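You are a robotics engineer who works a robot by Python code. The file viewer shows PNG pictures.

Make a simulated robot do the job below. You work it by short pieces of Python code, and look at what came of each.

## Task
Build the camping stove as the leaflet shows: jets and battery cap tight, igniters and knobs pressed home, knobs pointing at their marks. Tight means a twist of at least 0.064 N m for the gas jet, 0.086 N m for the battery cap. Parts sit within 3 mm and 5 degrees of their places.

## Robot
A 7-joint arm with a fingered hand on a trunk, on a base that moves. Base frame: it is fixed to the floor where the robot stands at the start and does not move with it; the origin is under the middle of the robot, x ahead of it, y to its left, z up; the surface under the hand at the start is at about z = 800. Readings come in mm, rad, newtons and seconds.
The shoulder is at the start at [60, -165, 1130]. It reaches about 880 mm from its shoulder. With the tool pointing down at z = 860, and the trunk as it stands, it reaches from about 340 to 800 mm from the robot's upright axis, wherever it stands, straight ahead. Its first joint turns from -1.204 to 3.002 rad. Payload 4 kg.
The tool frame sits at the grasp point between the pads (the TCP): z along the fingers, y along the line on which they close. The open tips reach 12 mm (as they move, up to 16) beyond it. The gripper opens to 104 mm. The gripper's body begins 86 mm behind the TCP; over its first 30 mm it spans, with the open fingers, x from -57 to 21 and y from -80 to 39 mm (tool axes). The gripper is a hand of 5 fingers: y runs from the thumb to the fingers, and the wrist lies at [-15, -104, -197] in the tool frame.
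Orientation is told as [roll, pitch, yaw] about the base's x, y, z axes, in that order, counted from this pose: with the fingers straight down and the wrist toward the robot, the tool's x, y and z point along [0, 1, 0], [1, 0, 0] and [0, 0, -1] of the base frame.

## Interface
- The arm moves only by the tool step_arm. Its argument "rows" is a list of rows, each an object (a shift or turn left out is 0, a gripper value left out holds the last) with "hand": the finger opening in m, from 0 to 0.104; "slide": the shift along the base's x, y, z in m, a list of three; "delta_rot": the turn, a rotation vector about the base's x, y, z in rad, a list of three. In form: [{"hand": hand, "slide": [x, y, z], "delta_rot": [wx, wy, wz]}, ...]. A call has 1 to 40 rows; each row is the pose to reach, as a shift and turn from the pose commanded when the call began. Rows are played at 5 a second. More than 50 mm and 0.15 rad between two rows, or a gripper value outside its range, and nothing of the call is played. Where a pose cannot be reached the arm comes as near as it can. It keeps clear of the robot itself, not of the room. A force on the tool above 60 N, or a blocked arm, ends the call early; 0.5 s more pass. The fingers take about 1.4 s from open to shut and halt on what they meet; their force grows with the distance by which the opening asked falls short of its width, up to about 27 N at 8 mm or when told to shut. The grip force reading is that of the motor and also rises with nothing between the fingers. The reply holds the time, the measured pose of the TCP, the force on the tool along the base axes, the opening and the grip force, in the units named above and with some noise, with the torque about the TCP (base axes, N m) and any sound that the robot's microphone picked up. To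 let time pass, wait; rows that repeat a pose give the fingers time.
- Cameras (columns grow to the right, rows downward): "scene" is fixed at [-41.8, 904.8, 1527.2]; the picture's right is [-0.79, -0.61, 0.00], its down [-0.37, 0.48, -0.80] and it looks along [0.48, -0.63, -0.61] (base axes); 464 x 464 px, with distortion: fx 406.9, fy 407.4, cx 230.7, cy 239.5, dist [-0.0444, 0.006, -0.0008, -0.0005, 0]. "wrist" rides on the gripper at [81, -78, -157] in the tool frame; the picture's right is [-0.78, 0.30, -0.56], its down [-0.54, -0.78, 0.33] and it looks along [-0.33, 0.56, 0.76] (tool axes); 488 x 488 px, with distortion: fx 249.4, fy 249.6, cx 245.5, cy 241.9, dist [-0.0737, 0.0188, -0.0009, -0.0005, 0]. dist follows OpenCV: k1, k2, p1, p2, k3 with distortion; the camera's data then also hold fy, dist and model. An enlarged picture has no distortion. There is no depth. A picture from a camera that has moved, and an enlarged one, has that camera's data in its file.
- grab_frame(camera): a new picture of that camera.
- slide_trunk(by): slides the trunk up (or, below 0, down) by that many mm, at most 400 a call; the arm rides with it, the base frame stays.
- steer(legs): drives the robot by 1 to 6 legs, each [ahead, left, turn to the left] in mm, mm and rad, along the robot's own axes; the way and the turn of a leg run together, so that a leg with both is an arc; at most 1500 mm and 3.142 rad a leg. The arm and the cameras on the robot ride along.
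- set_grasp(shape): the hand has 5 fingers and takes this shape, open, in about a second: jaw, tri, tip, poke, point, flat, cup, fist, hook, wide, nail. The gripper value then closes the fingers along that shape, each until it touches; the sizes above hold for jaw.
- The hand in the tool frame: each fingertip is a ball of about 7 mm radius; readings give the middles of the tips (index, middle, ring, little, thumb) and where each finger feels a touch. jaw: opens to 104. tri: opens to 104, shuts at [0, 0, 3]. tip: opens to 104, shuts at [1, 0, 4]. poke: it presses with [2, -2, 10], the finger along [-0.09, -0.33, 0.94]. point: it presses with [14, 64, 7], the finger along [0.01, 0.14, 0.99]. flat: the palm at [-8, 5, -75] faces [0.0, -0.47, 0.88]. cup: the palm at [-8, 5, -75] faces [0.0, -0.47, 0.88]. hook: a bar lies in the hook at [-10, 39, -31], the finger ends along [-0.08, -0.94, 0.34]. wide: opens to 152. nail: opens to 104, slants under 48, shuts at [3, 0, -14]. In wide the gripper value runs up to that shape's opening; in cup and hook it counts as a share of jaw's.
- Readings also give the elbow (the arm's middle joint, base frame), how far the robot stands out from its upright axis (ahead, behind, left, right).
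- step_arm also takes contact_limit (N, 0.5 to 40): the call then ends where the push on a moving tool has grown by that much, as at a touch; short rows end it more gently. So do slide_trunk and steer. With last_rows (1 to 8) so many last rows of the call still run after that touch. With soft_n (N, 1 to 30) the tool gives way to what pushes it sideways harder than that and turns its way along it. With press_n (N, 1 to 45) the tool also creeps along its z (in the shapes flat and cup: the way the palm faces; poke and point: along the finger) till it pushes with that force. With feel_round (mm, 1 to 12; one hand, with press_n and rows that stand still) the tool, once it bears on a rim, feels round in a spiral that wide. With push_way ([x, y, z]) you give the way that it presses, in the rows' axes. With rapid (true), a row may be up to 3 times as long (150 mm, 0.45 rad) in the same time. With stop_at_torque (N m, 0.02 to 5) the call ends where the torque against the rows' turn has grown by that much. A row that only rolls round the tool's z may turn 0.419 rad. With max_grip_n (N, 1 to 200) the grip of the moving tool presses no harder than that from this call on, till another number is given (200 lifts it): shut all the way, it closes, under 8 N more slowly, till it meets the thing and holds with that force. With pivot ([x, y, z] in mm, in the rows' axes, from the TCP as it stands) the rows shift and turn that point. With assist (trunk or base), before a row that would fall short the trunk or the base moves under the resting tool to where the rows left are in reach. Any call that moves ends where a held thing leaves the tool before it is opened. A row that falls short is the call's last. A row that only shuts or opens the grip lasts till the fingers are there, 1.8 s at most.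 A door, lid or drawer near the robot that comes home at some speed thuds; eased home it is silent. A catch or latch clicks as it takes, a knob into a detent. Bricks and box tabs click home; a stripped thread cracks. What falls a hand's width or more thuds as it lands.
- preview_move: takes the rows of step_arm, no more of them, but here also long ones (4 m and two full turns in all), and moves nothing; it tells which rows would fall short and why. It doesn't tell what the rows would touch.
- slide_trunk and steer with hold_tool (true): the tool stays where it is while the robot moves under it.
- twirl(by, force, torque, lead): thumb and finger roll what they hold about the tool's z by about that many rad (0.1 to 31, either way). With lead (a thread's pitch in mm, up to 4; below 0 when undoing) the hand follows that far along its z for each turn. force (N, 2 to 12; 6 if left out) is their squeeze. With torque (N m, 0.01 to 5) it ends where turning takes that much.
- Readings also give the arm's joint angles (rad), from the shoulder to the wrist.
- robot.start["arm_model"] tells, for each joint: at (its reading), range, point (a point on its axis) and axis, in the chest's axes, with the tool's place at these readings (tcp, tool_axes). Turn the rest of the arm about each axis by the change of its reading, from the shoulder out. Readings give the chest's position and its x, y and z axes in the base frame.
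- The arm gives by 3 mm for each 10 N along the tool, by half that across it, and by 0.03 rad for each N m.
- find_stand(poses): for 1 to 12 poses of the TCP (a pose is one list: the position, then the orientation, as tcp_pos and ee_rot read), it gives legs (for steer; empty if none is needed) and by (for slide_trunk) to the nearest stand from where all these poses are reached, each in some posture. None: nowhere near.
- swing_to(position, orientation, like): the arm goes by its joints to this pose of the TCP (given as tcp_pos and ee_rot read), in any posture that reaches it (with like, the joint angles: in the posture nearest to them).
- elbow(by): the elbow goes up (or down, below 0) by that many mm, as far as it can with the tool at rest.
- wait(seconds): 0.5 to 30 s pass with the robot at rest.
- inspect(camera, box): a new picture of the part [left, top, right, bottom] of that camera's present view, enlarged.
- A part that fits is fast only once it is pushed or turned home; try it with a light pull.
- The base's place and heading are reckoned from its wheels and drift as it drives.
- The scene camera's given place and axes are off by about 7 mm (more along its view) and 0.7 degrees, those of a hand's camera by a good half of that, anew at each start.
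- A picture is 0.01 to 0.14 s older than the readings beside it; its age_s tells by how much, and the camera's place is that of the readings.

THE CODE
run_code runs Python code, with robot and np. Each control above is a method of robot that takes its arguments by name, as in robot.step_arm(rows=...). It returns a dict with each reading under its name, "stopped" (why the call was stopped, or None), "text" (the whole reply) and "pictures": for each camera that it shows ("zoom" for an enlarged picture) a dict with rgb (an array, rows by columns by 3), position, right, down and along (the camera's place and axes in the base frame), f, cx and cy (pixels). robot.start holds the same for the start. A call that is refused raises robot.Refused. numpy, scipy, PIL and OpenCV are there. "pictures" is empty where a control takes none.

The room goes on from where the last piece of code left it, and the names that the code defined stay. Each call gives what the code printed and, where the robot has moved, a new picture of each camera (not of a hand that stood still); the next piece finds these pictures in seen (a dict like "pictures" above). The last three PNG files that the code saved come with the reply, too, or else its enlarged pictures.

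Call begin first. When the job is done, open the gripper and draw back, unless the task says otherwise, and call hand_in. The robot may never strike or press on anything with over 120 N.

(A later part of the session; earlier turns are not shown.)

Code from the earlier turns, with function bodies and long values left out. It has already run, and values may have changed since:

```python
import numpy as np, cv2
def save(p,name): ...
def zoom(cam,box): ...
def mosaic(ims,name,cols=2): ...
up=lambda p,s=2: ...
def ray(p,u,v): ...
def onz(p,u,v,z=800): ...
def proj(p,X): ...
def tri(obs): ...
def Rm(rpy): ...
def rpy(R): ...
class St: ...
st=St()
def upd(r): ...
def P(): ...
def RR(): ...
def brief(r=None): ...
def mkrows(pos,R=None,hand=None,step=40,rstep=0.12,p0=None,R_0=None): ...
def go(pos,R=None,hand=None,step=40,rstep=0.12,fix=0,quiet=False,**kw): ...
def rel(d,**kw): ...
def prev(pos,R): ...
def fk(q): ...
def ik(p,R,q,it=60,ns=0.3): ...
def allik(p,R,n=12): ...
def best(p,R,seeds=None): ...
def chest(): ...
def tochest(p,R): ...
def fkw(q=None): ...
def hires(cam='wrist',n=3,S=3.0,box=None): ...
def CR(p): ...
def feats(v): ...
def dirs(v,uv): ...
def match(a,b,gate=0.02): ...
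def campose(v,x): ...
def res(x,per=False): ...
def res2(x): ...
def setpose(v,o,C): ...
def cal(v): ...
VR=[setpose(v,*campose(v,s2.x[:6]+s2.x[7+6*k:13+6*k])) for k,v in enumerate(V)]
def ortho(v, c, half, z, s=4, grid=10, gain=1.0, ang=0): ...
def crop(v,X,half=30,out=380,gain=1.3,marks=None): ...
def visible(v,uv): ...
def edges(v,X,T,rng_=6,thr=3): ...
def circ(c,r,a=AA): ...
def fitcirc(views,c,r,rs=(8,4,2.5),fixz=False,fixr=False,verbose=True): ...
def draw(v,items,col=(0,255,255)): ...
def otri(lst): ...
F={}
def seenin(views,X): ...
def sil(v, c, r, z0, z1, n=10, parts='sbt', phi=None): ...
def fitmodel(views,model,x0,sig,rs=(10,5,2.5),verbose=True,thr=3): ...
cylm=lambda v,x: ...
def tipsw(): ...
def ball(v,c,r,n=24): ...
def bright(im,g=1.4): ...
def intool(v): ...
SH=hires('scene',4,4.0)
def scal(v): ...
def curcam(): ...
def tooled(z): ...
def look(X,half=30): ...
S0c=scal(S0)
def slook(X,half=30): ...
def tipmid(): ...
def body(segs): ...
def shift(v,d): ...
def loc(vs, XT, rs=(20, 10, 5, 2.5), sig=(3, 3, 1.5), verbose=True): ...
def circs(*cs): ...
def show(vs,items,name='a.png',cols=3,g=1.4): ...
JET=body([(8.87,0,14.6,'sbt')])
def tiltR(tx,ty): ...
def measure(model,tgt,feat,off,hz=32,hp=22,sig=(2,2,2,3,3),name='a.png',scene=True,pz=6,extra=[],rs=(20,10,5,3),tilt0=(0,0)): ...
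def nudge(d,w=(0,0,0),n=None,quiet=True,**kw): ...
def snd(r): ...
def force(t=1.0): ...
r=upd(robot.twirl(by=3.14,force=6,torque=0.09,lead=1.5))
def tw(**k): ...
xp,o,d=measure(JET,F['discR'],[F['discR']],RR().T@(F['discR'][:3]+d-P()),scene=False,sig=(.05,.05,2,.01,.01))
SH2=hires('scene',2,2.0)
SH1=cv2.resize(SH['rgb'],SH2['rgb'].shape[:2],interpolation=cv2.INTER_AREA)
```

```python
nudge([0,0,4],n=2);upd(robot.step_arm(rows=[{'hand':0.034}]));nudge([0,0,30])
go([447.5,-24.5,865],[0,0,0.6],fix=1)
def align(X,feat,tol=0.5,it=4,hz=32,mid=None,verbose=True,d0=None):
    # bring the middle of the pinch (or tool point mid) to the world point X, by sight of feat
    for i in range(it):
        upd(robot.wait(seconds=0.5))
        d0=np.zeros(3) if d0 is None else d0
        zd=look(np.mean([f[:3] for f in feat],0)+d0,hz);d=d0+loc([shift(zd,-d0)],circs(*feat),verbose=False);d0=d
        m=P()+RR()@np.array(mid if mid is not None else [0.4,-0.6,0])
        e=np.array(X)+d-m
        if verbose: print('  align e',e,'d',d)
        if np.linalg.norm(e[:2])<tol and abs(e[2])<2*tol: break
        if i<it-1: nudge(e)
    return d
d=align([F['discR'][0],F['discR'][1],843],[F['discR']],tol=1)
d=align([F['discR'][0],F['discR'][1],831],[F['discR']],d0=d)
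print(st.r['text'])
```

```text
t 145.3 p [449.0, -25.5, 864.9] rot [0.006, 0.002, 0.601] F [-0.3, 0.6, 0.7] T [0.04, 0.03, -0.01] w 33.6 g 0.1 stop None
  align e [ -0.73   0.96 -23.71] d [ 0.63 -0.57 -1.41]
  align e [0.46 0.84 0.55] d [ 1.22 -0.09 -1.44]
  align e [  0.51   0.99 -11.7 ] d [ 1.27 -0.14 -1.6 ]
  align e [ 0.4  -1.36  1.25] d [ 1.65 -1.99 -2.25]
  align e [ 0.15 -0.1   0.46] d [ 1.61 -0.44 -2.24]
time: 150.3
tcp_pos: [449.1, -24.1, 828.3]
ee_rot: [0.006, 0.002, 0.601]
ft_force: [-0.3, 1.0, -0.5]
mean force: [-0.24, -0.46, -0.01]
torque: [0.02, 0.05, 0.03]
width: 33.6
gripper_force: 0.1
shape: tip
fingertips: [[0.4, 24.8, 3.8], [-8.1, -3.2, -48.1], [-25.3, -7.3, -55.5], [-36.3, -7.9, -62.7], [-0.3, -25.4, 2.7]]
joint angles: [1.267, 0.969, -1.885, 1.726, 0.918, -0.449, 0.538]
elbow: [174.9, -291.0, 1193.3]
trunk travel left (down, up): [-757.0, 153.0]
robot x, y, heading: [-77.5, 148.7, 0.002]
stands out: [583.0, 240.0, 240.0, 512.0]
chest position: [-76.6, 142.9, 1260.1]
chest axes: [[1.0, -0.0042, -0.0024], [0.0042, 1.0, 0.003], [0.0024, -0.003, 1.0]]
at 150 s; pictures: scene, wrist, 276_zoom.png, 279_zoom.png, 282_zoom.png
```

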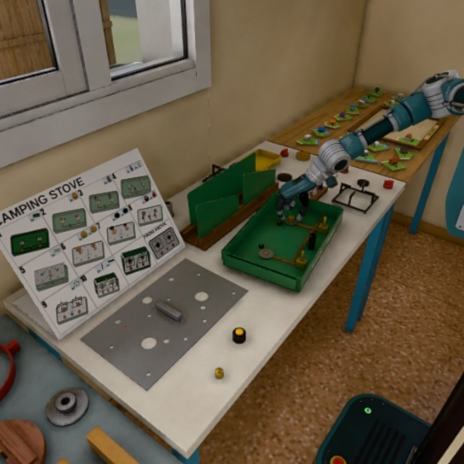

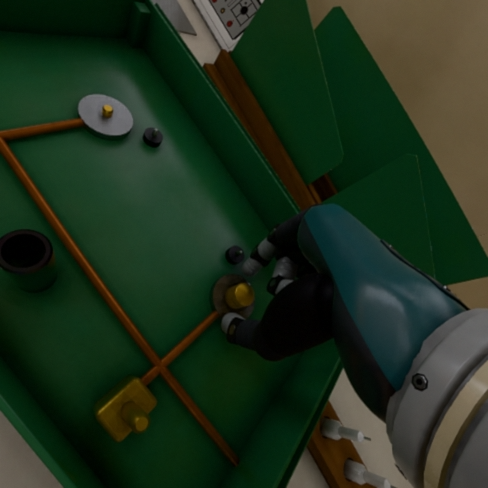

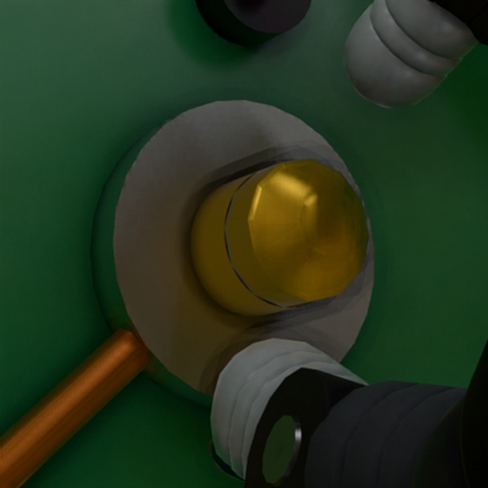

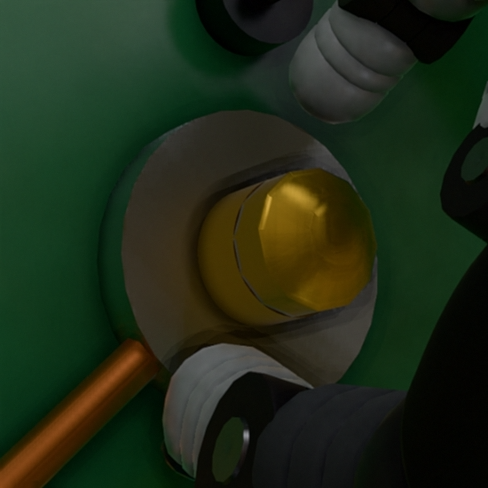

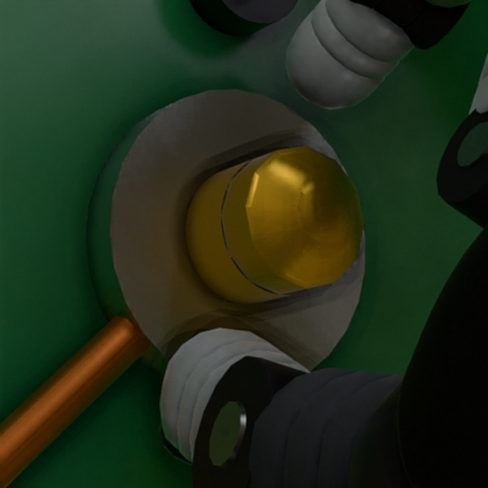

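```python
def ft(n=8):
    T=[];Fs=[]
    for i in range(n):
        r=upd(robot.wait(seconds=0.5));T.append(r['torque']);Fs.append(r['mean force']);snd(r)
    return np.mean(Fs,0),np.mean(T,0)
def top(X,half=12,s=16):
    return ortho(look(X,half+6),X,half,X[2],s=s,grid=0,gain=1.6)
F0,T0=ft(16);print('zero',F0,T0*1000)
upd(robot.step_arm(rows=[{'hand':0.024}]));r=upd(robot.step_arm(rows=[{'hand':0.0}],max_grip_n=15));print(r['touch'],r['gripper_force'])
f,t=ft();print(f,(t-T0)*1000)
Xt=np.r_[F['discR'][:2],831.3]+d;ims=[top(Xt)]
for i in range(8):
    nudge([0,0,0],[0,0,-0.06],n=2);f,t=ft();print(i,st.r['ee_rot'][2],f,(t-T0)*1000,st.r['touch'][0],st.r['touch'][4],st.r['gripper_force']);ims.append(top(Xt))
    if t[2]-T0[2]>0.085: break
mosaic(ims,'a.png',4)
```

```text
zero [-0.07 -0.01  0.04] [ 1.88  1.87 -4.38]
[[4.2, 8.1, 4.7], None, None, None, [0.1, -10.7, 3.5]] 14.6
[-0.16 -3.47  0.07] [-15.62  -1.87 -31.88]
0 0.547 [ 0.2  -3.25  0.05] [-48.13  29.38  33.12] [5.8, 6.8, 2.8] [2.4, -10.4, 3.1] 14.8
1 0.48 [-1.5  -2.23  0.07] [-41.88  -3.12  23.12] [6.1, 6.4, 2.7] [4.5, -9.6, 3.1] 15.0
2 0.426 [-2.8  -1.62  0.03] [-40.63  14.38  43.12] [5.8, 6.1, 2.9] [4.4, -10.0, 3.1] 15.6
3 0.366 [ 1.13  9.06 -0.75] [26.88 -5.62  3.12] [1.6, 4.3, 1.9] None 14.9
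4 0.308 [ 1.62  8.72 -0.41] [20.62 -8.12 10.63] [2.7, 4.0, 2.9] None 14.9
5 0.246 [ 4.62  7.94 -1.1 ] [ 14.38 -10.62  13.13] [2.3, 4.6, 1.8] None 14.8
Traceback (most recent call last):
  File "code31", line 13, in <module>
    nudge([0,0,0],[0,0,-0.06],n=2);f,t=ft();print(i,st.r['ee_rot'][2],f,(t-T0)*1000,st.r['touch'][0],st.r['touch'][4],st.r['gripper_force']);ims.append(top(Xt))
                                                                                    ~~~~^^^^^^^^^
KeyError: 'touch'
at 199 s; pictures: scene, wrist, 350_zoom.png, 360_zoom.png, 370_zoom.png
```

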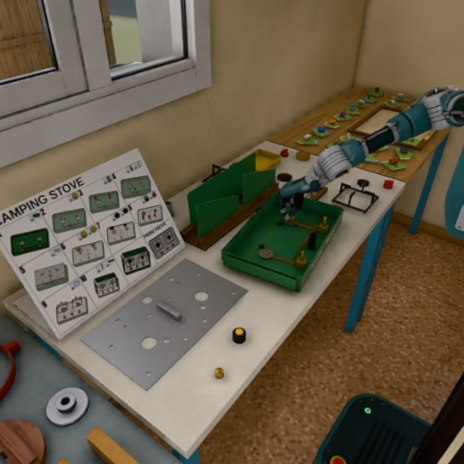

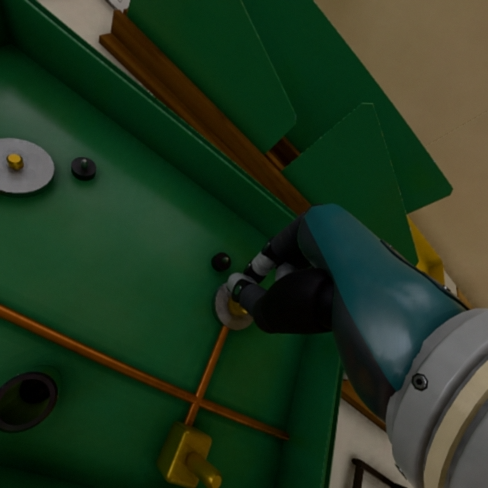

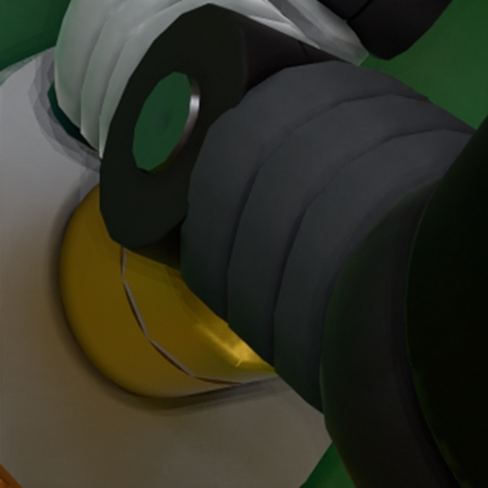

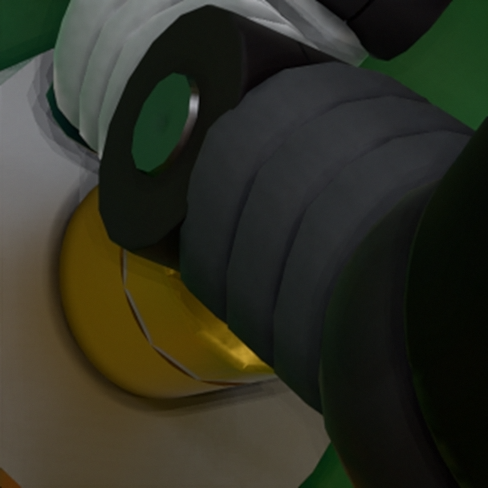

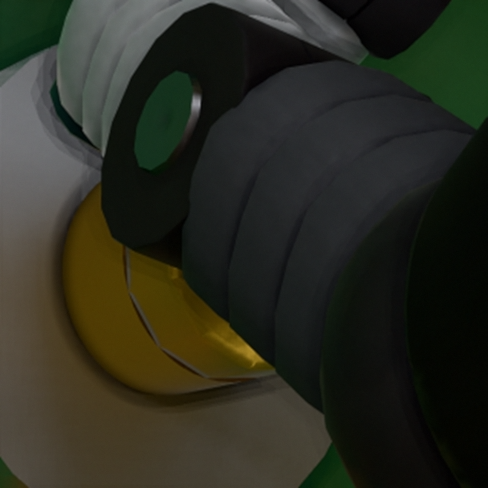

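```python
print(st.r['text'])
mosaic(ims,'b.png',4)
nudge(RR()@np.array([2,0,0]));nudge([0,0,25],n=5);upd(robot.step_arm(rows=[{'hand':0.034}]));brief()
sL=slook(F['discL'][:3],45);sR=slook(F['discR'][:3],45)
print(loc([sL],circs(F['discL']),sig=(3,3,.01),rs=(40,20,10,5,2.5)),loc([sR],circs(F['discR']),sig=(3,3,.01),rs=(40,20,10,5,2.5)))
show([sL,sR],list(F.values()))
```

```text
time: 198.6
tcp_pos: [451.4, -18.3, 831.9]
ee_rot: [0.008, 0.002, 0.185]
ft_force: [3.2, 7.5, 0.6]
mean force: [3.22, 7.05, -0.44]
torque: [0.02, 0.02, -0.01]
width: 3.3
gripper_force: 14.8
shape: tip
fingertips: [[0.4, 6.6, 3.5], [-8.0, -2.0, -59.2], [-26.0, -4.3, -65.8], [-37.0, -4.5, -70.2], [8.9, 3.8, -1.3]]
joint angles: [1.073, 0.949, -1.649, 1.824, 0.522, -0.798, 1.136]
elbow: [166.9, -284.9, 1156.5]
trunk travel left (down, up): [-757.0, 153.0]
robot x, y, heading: [-77.4, 148.7, 0.002]
stands out: [577.0, 240.0, 240.0, 501.0]
chest position: [-76.4, 143.6, 1260.8]
chest axes: [[1.0, -0.0041, -0.0029], [0.0041, 1.0, 0.0017], [0.0029, -0.0017, 1.0]]
t 200.1 p [448.7, -20.5, 839.9] rot [0.008, 0.002, 0.182] F [0.5, 0.7, 1.6] T [0.0, 0.02, -0.02] w 3.3 g 5.1 stop stopped in row 4: the held thing left the tool; the commanded pose is now the measured one
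t 201.3 p [448.8, -19.9, 839.4] rot [0.003, 0.003, 0.183] F [-0.4, 0.0, -0.3] T [-0.01, -0.02, 0.0] w 34.9 g 0.0 stop None
[ 0.78 -0.32 -0.  ] n 48 med 0.39
[ 0.28  0.28 -0.  ] n 44 med 0.25
[ 0.78 -0.32 -0.  ] [ 0.28  0.28 -0.  ]
at 201 s; pictures: scene, wrist, b.png, a.png
```

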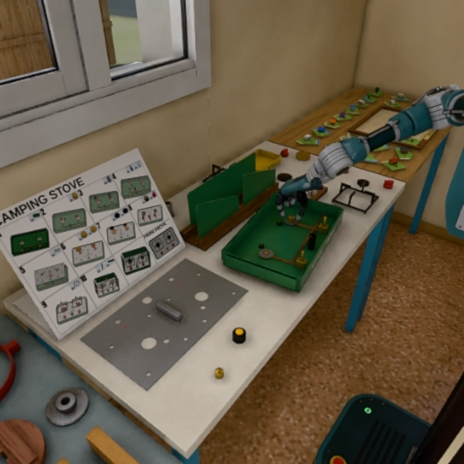

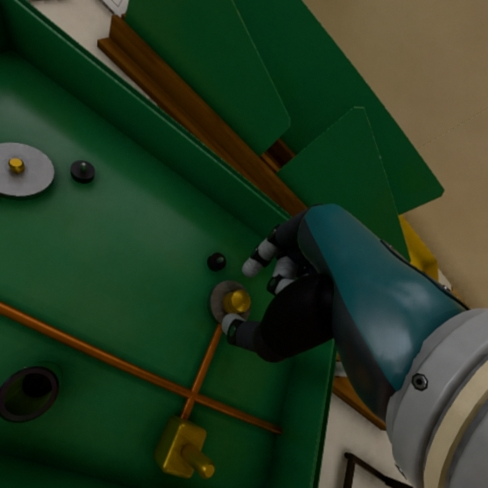

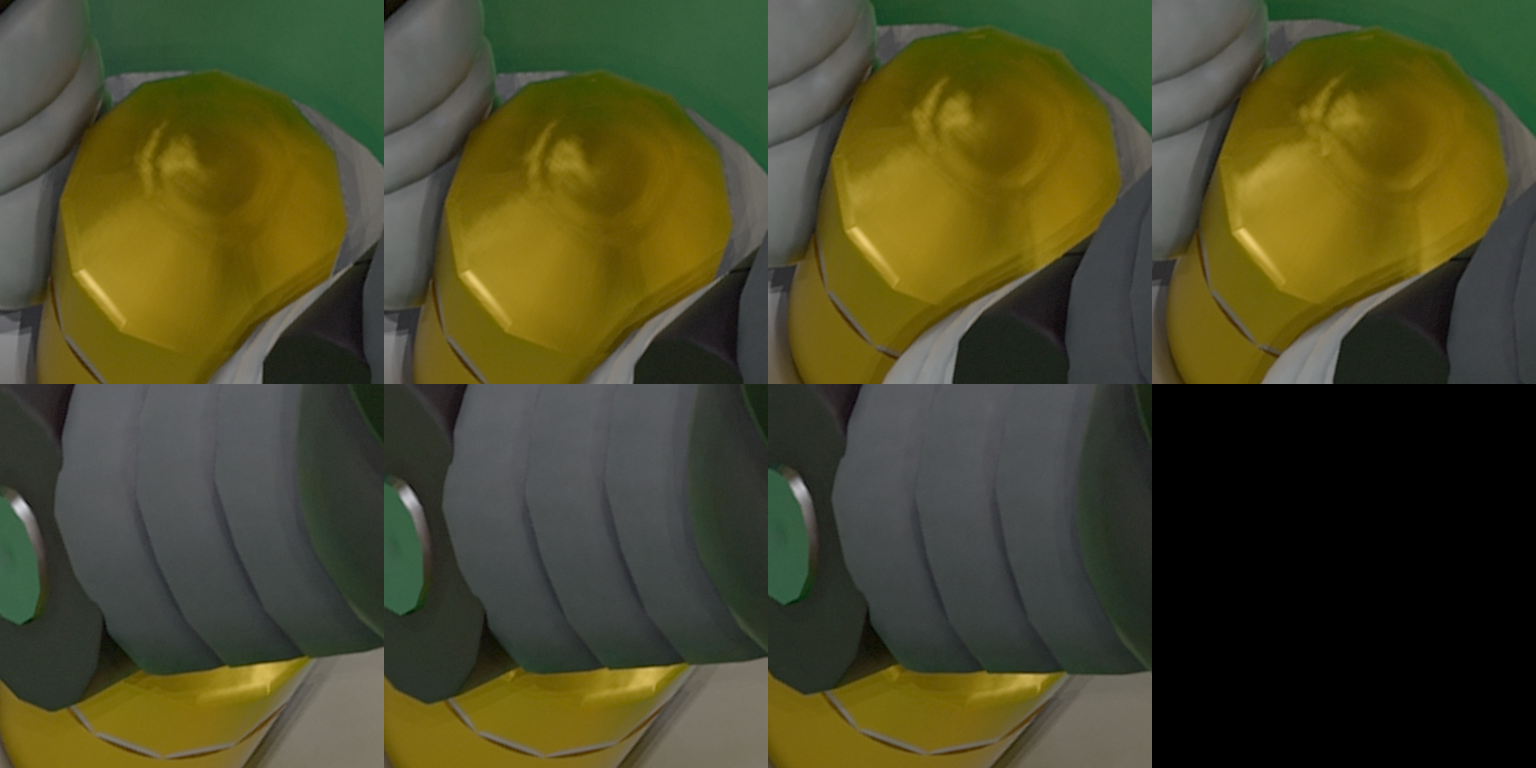

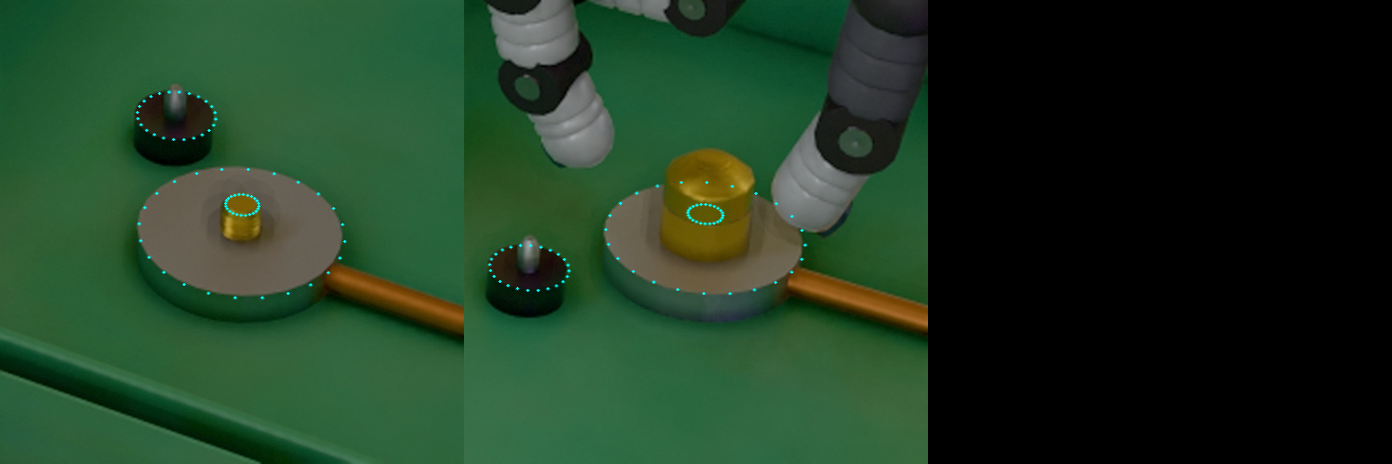

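```python
go([447.5,-24.5,900],[0,0,0.6],fix=1)
r=upd(robot.set_grasp(shape='tri'));print(r['fingertips'])
for h in (0.05,0.034,0.02,0.012):
    r=upd(robot.step_arm(rows=[{'hand':h}]*2));print(h,r['width'],r['fingertips'])
r=upd(robot.step_arm(rows=[{'hand':0.032}]*2));print(h,r['width'],r['fingertips'])
```

```text
t 203.1 p [447.3, -25.1, 900.4] rot [0.003, -0.002, 0.602] F [-0.2, -0.3, 0.2] T [0.0, 0.01, 0.02] w 35.2 g 0.1 stop None
[[7.5, 57.3, 4.0], [-9.2, 52.3, 4.0], [-25.4, -6.7, -56.1], [-35.8, -7.8, -62.1], [-0.2, -59.3, 1.8]]
0.05 50.2 [[7.8, 32.8, 3.5], [-9.1, 31.6, 4.7], [-25.4, -6.7, -56.1], [-35.8, -7.8, -62.1], [0.6, -33.5, 2.7]]
0.034 34.3 [[7.6, 23.3, 4.2], [-9.1, 24.3, 3.6], [-24.7, -6.8, -55.9], [-35.8, -7.8, -62.1], [0.3, -23.1, 2.5]]
0.02 18.9 [[8.5, 17.2, 4.6], [-9.1, 17.6, 3.9], [-24.7, -6.8, -55.9], [-35.8, -7.8, -62.1], [0.8, -18.0, 3.2]]
0.012 11.6 [[8.8, 12.2, 3.6], [-9.3, 12.6, 3.9], [-24.9, -7.3, -55.5], [-35.8, -7.8, -62.1], [0.0, -11.3, 2.2]]
0.012 31.0 [[9.6, 22.5, 4.3], [-8.5, 23.3, 3.9], [-24.9, -7.0, -54.1], [-35.8, -7.8, -62.1], [-0.3, -23.6, 2.3]]
at 211 s; pictures: scene, wrist
```

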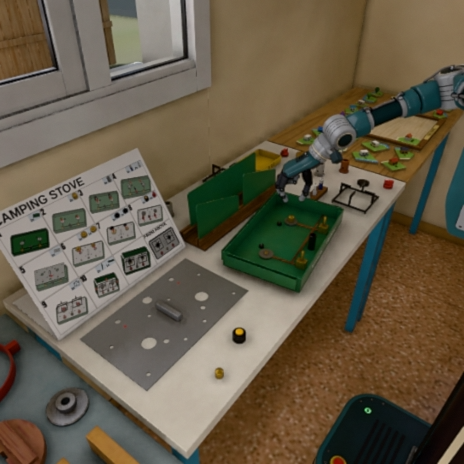

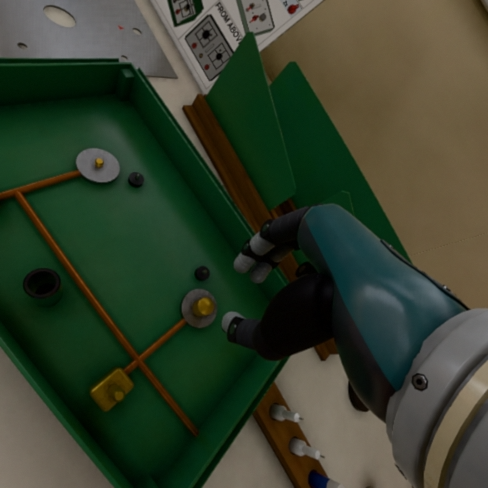

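```python
go([447.5,-24.5,862],[0,0,0.4],fix=1)
d=align([F['discR'][0],F['discR'][1],845],[F['discR']],tol=1,mid=[0,0.5,0])
d=align([F['discR'][0],F['discR'][1],831],[F['discR']],d0=d,mid=[0,0.5,0],it=5)
T0=np.zeros(3)
upd(robot.step_arm(rows=[{'hand':0.022}]));r=upd(robot.step_arm(rows=[{'hand':0.0}],max_grip_n=16));print(r.get('touch'),r['fingertips'],r['gripper_force'])
f,t=ft();print(f,t*1000)
Xt=np.r_[F['discR'][:2],831.3]+d;ims=[top(Xt)]
def twist_steps(n,step=0.06,lim=0.085,ims=None,Xt=None,nft=8,flim=6):
    for i in range(n):
        r=nudge([0,0,0],[0,0,-step],n=2)
        if r['stopped']: break
        f,t=ft(nft);tc=st.r.get('touch') or [None]*5
        print(i,st.r['ee_rot'][2],f,t*1000,tc[0],tc[1],tc[4],st.r['gripper_force'],st.r['width'])
        if ims is not None: ims.append(top(Xt))
        if t[2]>lim or tc[4] is None or np.linalg.norm(f[:2])>flim: break
twist_steps(4,ims=ims,Xt=Xt)
mosaic(ims,'a.png',4)
```

```text
t 211.8 p [448.4, -25.1, 862.1] rot [-0.003, -0.001, 0.402] F [0.0, 0.7, 0.1] T [0.02, 0.0, -0.04] w 31.0 g 0.0 stop None
  align e [ -0.39  -0.83 -18.66] d [ 1.25 -1.75 -1.56]
  align e [-0.06  1.78  0.11] d [ 1.38 -0.95 -1.79]
  align e [-0.16 -0.36  0.86] d [ 1.28 -1.19 -1.94]
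  align e [ -0.06  -0.3  -13.17] d [ 1.28 -1.02 -1.77]
  align e [ 0.81 -0.33  0.58] d [ 1.05  0.54 -1.52]
  align e [-0.72  0.25 -0.55] d [ 1.92 -0.68 -2.15]
  align e [0.41 0.27 0.  ] d [ 1.95 -1.56 -2.  ]
[[6.1, 5.4, 5.0], None, None, None, [-0.5, -9.5, 3.5]] [[9.7, 9.5, 5.0], [-9.0, 12.9, 3.7], [-25.6, -6.5, -54.8], [-35.8, -7.8, -62.1], [0.1, -16.8, 3.0]] 6.7
[-0.44  1.61  0.06] [  8.75 -13.75   1.25]
0 0.348 [-1.5   0.96 -0.08] [  3.75 -16.25   0.  ] [7.2, 5.4, 4.5] [-6.0, 6.1, 4.4] [-0.8, -9.2, 1.8] 11.3 10.4
1 0.285 [-2.28  0.81 -0.1 ] [  8.75 -35.    -2.5 ] [6.2, 6.2, 3.5] [-4.2, 7.4, 4.8] [-0.8, -9.7, 2.0] 11.7 10.1
2 0.23 [-2.08 -0.32 -2.16] [  5.   -23.75  40.  ] [6.4, 5.2, 4.2] [-4.7, 6.9, 7.2] [-1.2, -8.8, 2.8] 15.9 8.6
3 0.168 [-4.49 -1.27 -1.73] [10.  0. 85.] [7.0, 7.1, 4.7] [-6.0, 4.3, 2.8] [0.0, -9.3, 2.5] 16.3 9.2
at 245 s; pictures: scene, wrist, a.png
```

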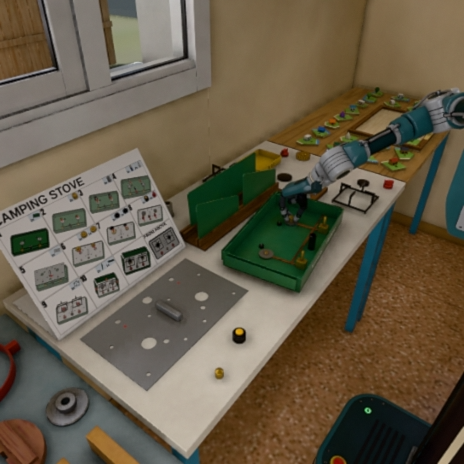

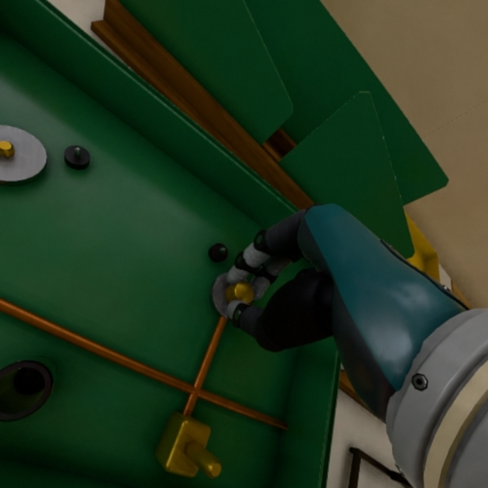

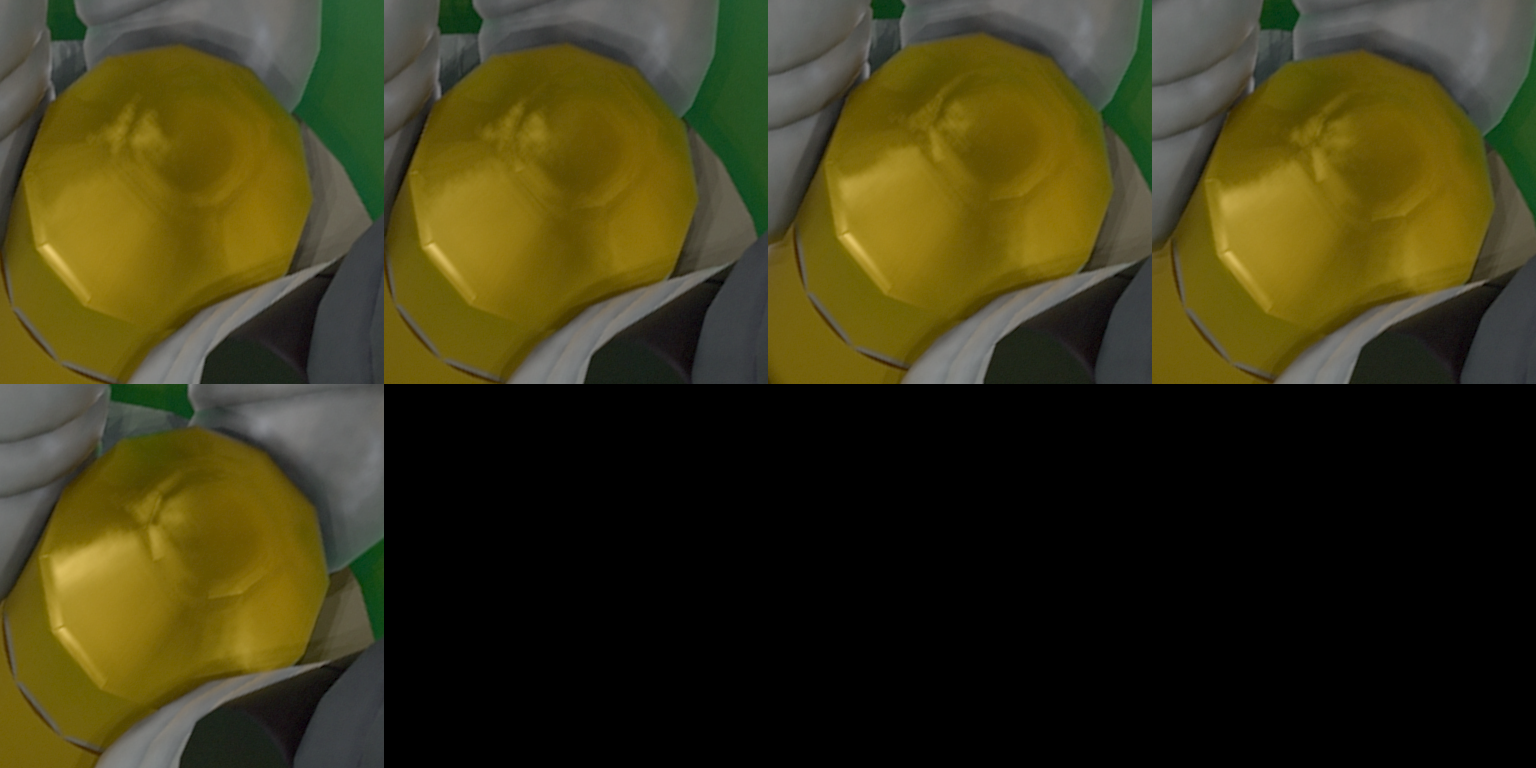

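```python
f,t=ft(24);print(f,t*1000)
ims=[top(Xt)]
if t[2]<0.095: twist_steps(2,step=0.025,lim=0.092,ims=ims,Xt=Xt,nft=16,flim=7)
nudge([0,0,0],[0,0,0.08],n=2)
upd(robot.step_arm(rows=[{'hand':0.03}]*2));ims.append(top(Xt));nudge([0,0,30],n=4,quiet=False)
mosaic(ims,'a.png',4)
```

```text
[-4.78 -1.94 -1.25] [  2.5  -12.92  31.67]
0 0.146 [-3.69 -1.35 -0.02] [  1.87 -45.63  38.13] [6.4, 6.9, 3.6] [-6.3, 5.6, 4.0] [-0.1, -9.4, 2.3] 15.9 8.8
1 0.117 [-4.39 -1.82 -0.02] [ -0.62 -20.    52.5 ] [6.8, 6.9, 3.3] [-4.7, 6.4, 2.7] [-0.4, -8.7, 2.0] 16.1 8.8
t 278.6 p [446.1, -25.9, 858.6] rot [-0.001, 0.006, 0.198] F [0.5, 0.3, 0.1] T [0.02, 0.01, -0.01] w 30.0 g 0.1 stop None
at 279 s; pictures: scene, wrist, a.png
```

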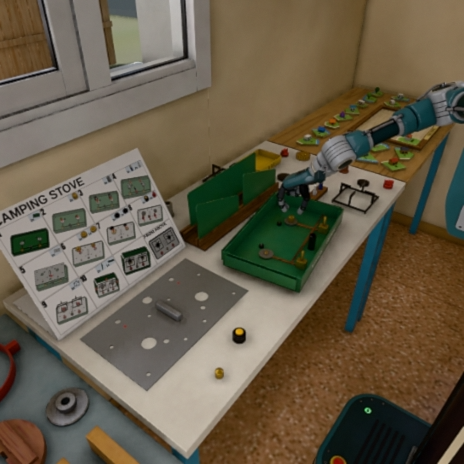

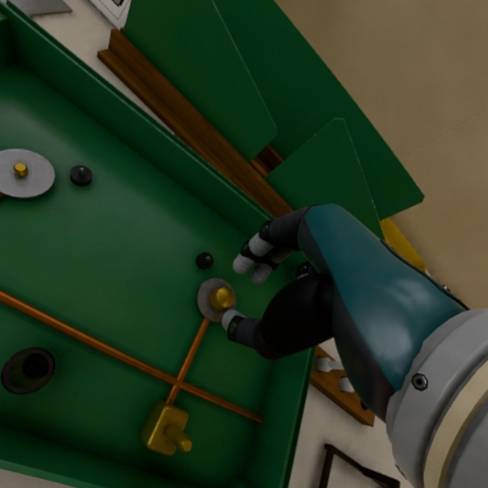

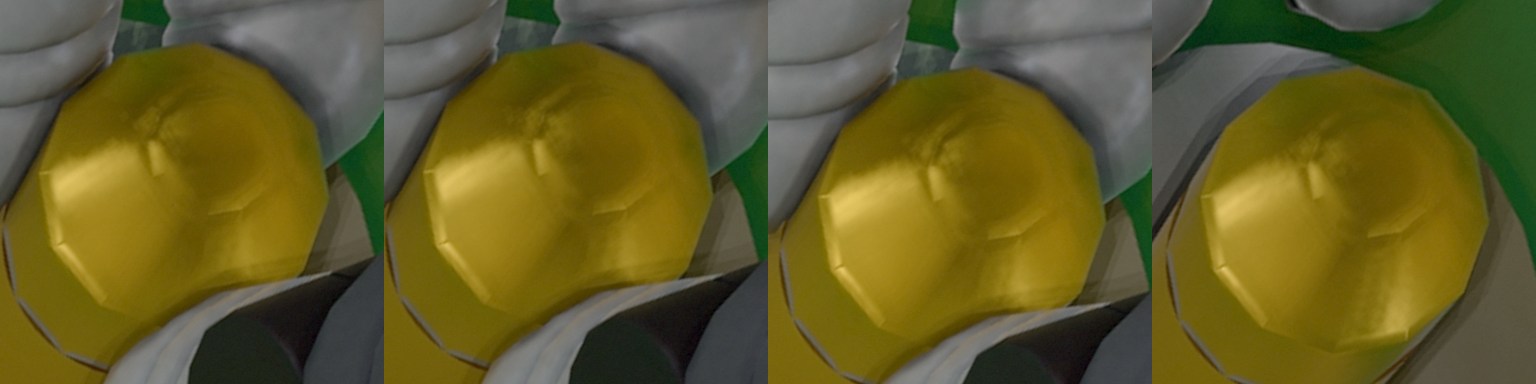

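```python
def polym(r,nside=12):
    def m(v,x):
        X=[];T=[];dd=v['position'][:2]-x[:2];a0=np.arctan2(dd[1],dd[0])
        for k in range(nside):
            a=np.radians(x[3])+2*np.pi*k/nside;b=a+2*np.pi/nside
            A=np.array([x[0]+x[4]*np.cos(a),x[1]+x[4]*np.sin(a),x[2]]);B=np.array([x[0]+x[4]*np.cos(b),x[1]+x[4]*np.sin(b),x[2]])
            for s in (.15,.3,.5,.7,.85): X.append(A+(B-A)*s);T.append((B-A)/np.linalg.norm(B-A))
        return np.array(X),np.array(T)
    return m
def facet(X,r=9.1,nside=12,ret=False):
    v=look(X,r+6);m=polym(r,nside)
    c=fitmodel([v],lambda v,x:circ([x[0],x[1],X[2]],r*0.975),X[:2],[3,3],rs=(40,20,10),verbose=False,thr=1.5)
    best_=None
    for a in np.arange(0,360/nside,360/nside/6):
        x=fitmodel([v],m,np.r_[c,X[2],a,r],[1,1,.01,10,.1],rs=(6,4),verbose=False,thr=1.5)
        ok,e,n=edges(v,*m(v,x),4,1.5);sc=np.sum(np.exp(-(((proj(v,m(v,x)[0])-e)*n).sum(1)[ok]/0.8)**2))
        if best_ is None or sc>best_[0]: best_=(sc,x)
    x=best_[1];facet.im=draw(dict(v,rgb=bright(v['rgb'])),[m(v,x)[0]])
    return round(x[3]%(360/nside),1),round(best_[0],1),round(x[4],2)
go([447.5,-24.5,858],[0,0,0.5],fix=1)
d=align([F['discR'][0],F['discR'][1],845],[F['discR']],tol=1,mid=[0,-0.3,0],verbose=False)
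d=align([F['discR'][0],F['discR'][1],831],[F['discR']],d0=d,mid=[0,-0.3,0],it=5)
Xt=np.r_[F['discR'][:2],831.3]+d
print('facet',facet(Xt));ims=[facet.im]
upd(robot.step_arm(rows=[{'hand':0.02}]));r=upd(robot.step_arm(rows=[{'hand':0.0}]*2,max_grip_n=24));f=force(1.5);print(f,st.r.get('touch'),st.r['gripper_force'])
print('facet',facet(Xt));ims.append(facet.im)
def turn(a,tq,step=0.05):
    n=int(np.ceil(abs(a)/step));y0=st.r['ee_rot'][2]
    r=upd(robot.step_arm(rows=[{'delta_rot':[0,0,-a*(i+1)/n]} for i in range(n)],stop_at_torque=tq));snd(r)
    print('turned',round(y0-r['ee_rot'][2],3),r['stopped'],r['ft_force'],r['torque'],r.get('touch'),r['gripper_force'])
    L=[]
    for i in range(6):
        r=upd(robot.wait(seconds=0.5));L.append(r['torque'][2]);snd(r)
    print('   after',L,r['mean force'])
turn(0.5,0.1)
print('facet',facet(Xt));ims.append(facet.im)
mosaic(ims,'a.png',3)
```

```text
t 280.7 p [447.8, -25.2, 857.4] rot [-0.001, -0.001, 0.502] F [0.1, -0.5, -0.4] T [0.0, -0.01, -0.01] w 30.0 g 0.0 stop None
  align e [ -0.72   0.42 -13.94] d [ 2.1  -0.54 -1.94]
  align e [ 0.62 -1.05 -0.53] d [ 1.54 -1.01 -1.73]
  align e [ 0.9  -0.27 -1.06] d [ 1.52  0.76 -1.86]
  align e [-0.89  0.12  0.37] d [ 1.42 -0.44 -1.33]
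  align e [0.11 0.19 1.  ] d [ 1.03 -1.08 -2.4 ]
facet (np.float64(25.1), np.float64(42.9), np.float64(9.09))
[-0.13  0.41  0.39] [[7.9, 6.7, 5.1], [-7.1, 0.1, 0.8], None, None, [0.7, -8.5, 2.1]] 23.6
facet (np.float64(24.8), np.float64(27.2), np.float64(9.11))
turned 0.002 stopped in row 2: the torque grew by the amount asked; the commanded pose is now the measured one [0.5, -5.3, -0.4] [0.04, -0.14, -0.07] [[8.9, 8.8, 6.3], [-4.9, 0.1, 3.8], None, None, [3.9, -9.5, 2.0]] 23.8
   after [-0.09, -0.12, -0.11, -0.05, -0.1, -0.01] [-0.87, -3.5, 0.24]
facet (np.float64(1.0), np.float64(29.6), np.float64(9.08))
at 295 s; pictures: scene, wrist, a.png
```

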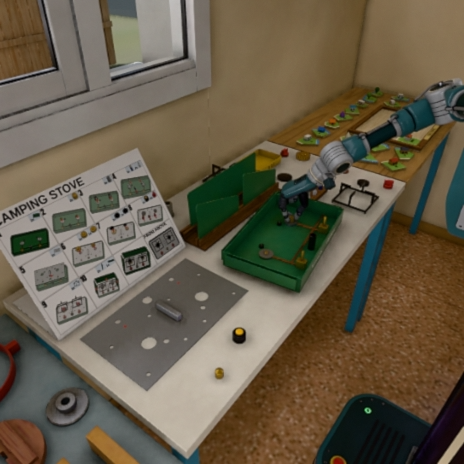

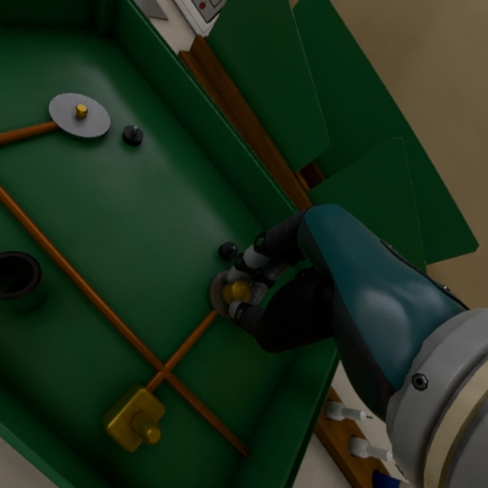

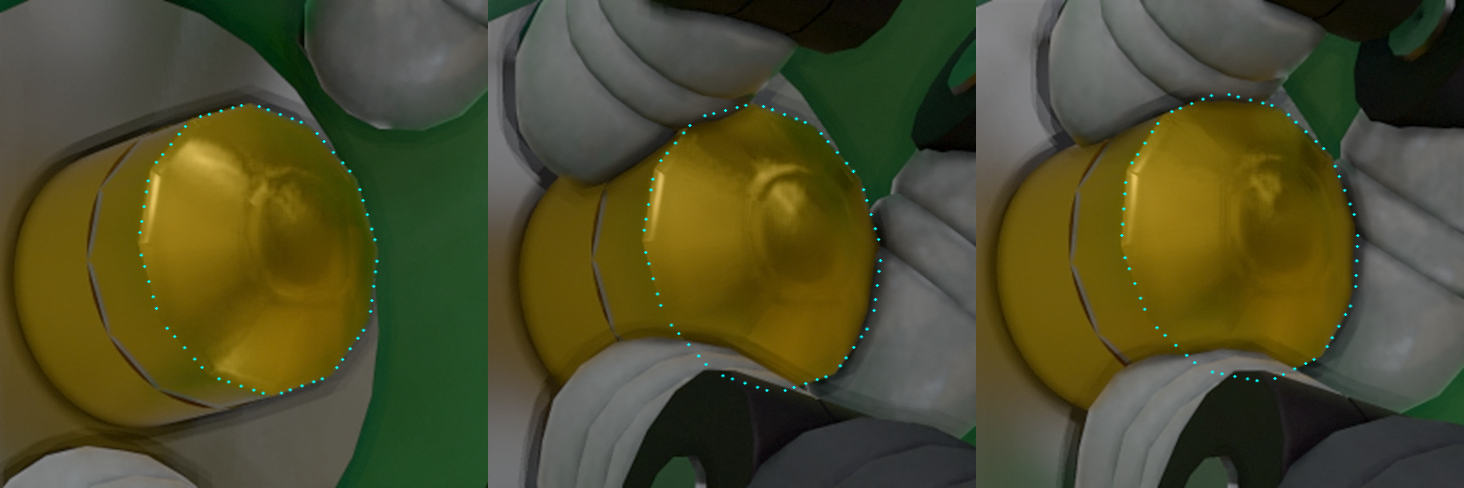

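```python
upd(robot.step_arm(rows=[{'hand':0.03}]*2))
d=align([F['discR'][0],F['discR'][1],831],[F['discR']],d0=d,mid=[0,-0.3,0],it=5)
Xt=np.r_[F['discR'][:2],831.3]+d
print('facet',facet(Xt));ims=[facet.im]
upd(robot.step_arm(rows=[{'hand':0.02}]));r=upd(robot.step_arm(rows=[{'hand':0.0}]*2,max_grip_n=15));f=force(1.5);print(f,st.r.get('touch'),st.r['gripper_force'])
print(ft(4));print('facet',facet(Xt));ims.append(facet.im)
turn(0.5,0.1)
print('facet',facet(Xt));ims.append(facet.im)
mosaic(ims,'a.png',3)
```

```text
align e [-0.51  1.79 -0.15] d [ 2.41 -0.58 -1.95]
  align e [ 0.17 -0.06  1.  ] d [ 1.29 -1.13 -1.5 ]
facet (np.float64(0.5), np.float64(41.4), np.float64(9.09))
[-2.53 -0.07  0.24] [[6.4, 6.3, 2.9], [-7.2, 6.0, 3.5], None, None, [-0.1, -10.5, 4.1]] 15.8
(array([-3.27, -0.4 ,  1.19]), array([-0.02,  0.05, -0.02]))
facet (np.float64(0.6), np.float64(36.1), np.float64(9.03))
turned 0.438 stopped in row 10: the torque grew by the amount asked; the commanded pose is now the measured one [-0.1, -0.3, -0.1] [-0.02, 0.02, 0.07] [[6.1, 6.3, 3.2], [-6.3, 6.9, 5.4], None, None, [-2.1, -10.1, 3.0]] 14.5
   after [0.13, 0.1, 0.14, 0.12, 0.13, 0.12] [0.33, -3.66, 0.02]
facet (np.float64(27.9), np.float64(43.9), np.float64(9.0))
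at 310 s; pictures: scene, wrist, a.png
```

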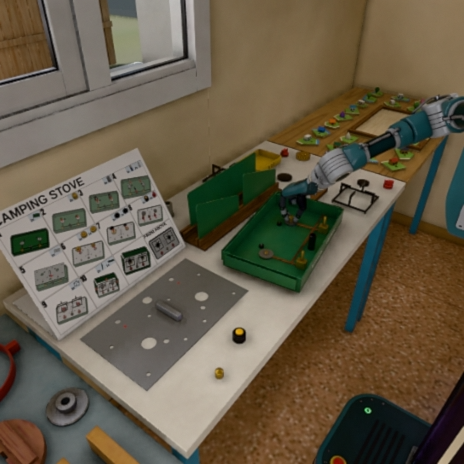

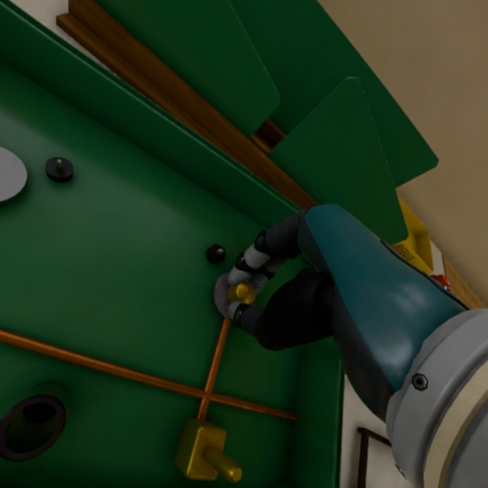

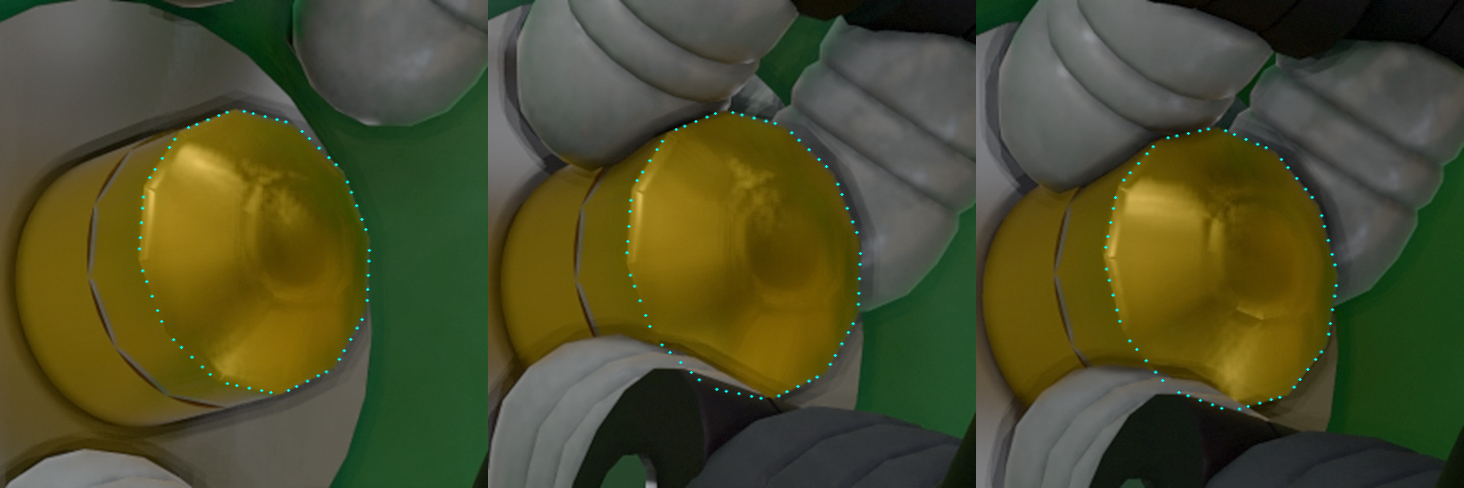

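```python
for i in range(3):
    f,t=ft(6);print(f,t*1000,facet(Xt),st.r['ee_rot'])
upd(robot.step_arm(rows=[{'hand':0.03}]*2));print(facet(Xt));save({'rgb':facet.im},'a.png')
nudge([0,0,30],n=4,quiet=False)
```

```text
[ 0.15 -5.91  0.02] [-41.67   3.33 126.67] (np.float64(25.7), np.float64(42.7), np.float64(9.0)) [-0.002, -0.002, 0.063]
[-0.17 -6.22 -0.09] [-40.  15.  85.] (np.float64(25.8), np.float64(43.4), np.float64(9.0)) [-0.002, 0.0, 0.062]
[-0.02 -6.2  -0.14] [-30.    15.    91.67] (np.float64(25.5), np.float64(45.3), np.float64(9.01)) [-0.003, -0.001, 0.059]
(np.float64(25.8), np.float64(50.2), np.float64(9.03))
t 322.6 p [446.4, -23.7, 857.6] rot [-0.004, 0.0, 0.061] F [-0.3, -1.0, 0.9] T [-0.02, -0.01, 0.01] w 29.5 g 0.0 stop None
at 323 s; pictures: scene, wrist, a.png
```

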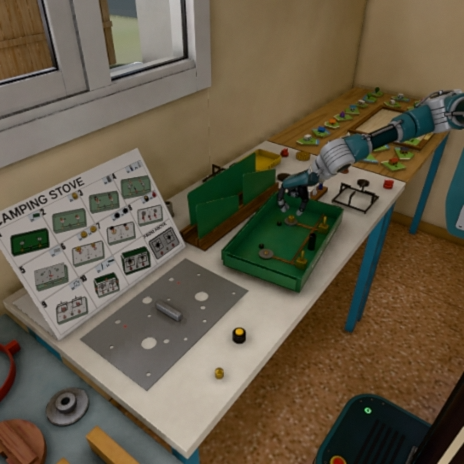

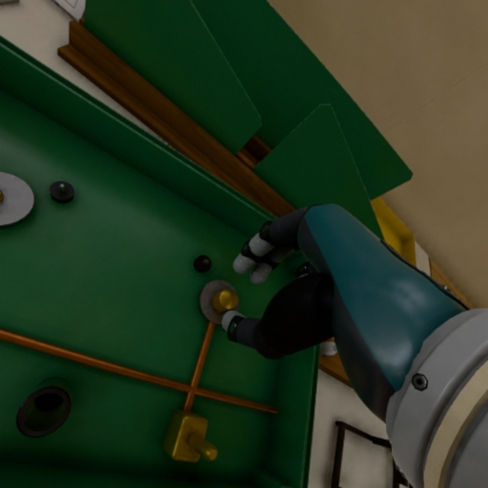

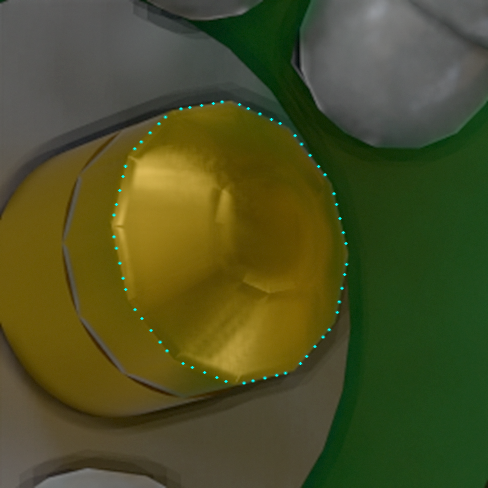

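```python
go([420,0,950],[0,0,0.5],quiet=True)
r=upd(robot.set_grasp(shape='tip'));upd(robot.step_arm(rows=[{'hand':0.036}]))
r=upd(robot.steer(legs=[[0,200,0]]));brief();print(r['robot x, y, heading'])
vs=[VR[k] for k in (2,3,4)]+[slook([281,524,808],25)]
X0=onz(S0c,219,373,808);print(X0)
xj2=fitmodel(vs,lambda v,x:sil(v,x[:2],8.87,x[2],x[2]+14.6),np.r_[X0[:2],800],[5,5,2],rs=(15,8,4,2.5))
print(prev([xj2[0],xj2[1],930],[0,0,1.0]))
show([crop(v,[xj2[0],xj2[1],808],22) for v in vs],lambda v:[sil(v,xj2[:2],8.87,xj2[2],xj2[2]+14.6)[0]],cols=4,g=1)
```

```text
t 328.8 p [422.0, 194.6, 948.6] rot [0.001, -0.006, 0.494] F [-0.2, -1.1, -0.4] T [0.02, -0.04, -0.03] w 37.6 g 0.0 stop None
[-74.1, 343.4, -0.008]
[287.21 523.04 808.  ]
[286.32 523.11 800.3 ] n 219 med 0.48
every row is in reach
fingertips at the last pose, as now bent (base frame): [[300.0, 545.0, 926.0], [292.0, 516.0, 978.0], [303.0, 505.0, 985.0], [312.0, 498.0, 991.0], [272.0, 502.0, 928.0]]
at 329 s; pictures: scene, wrist, a.png
```

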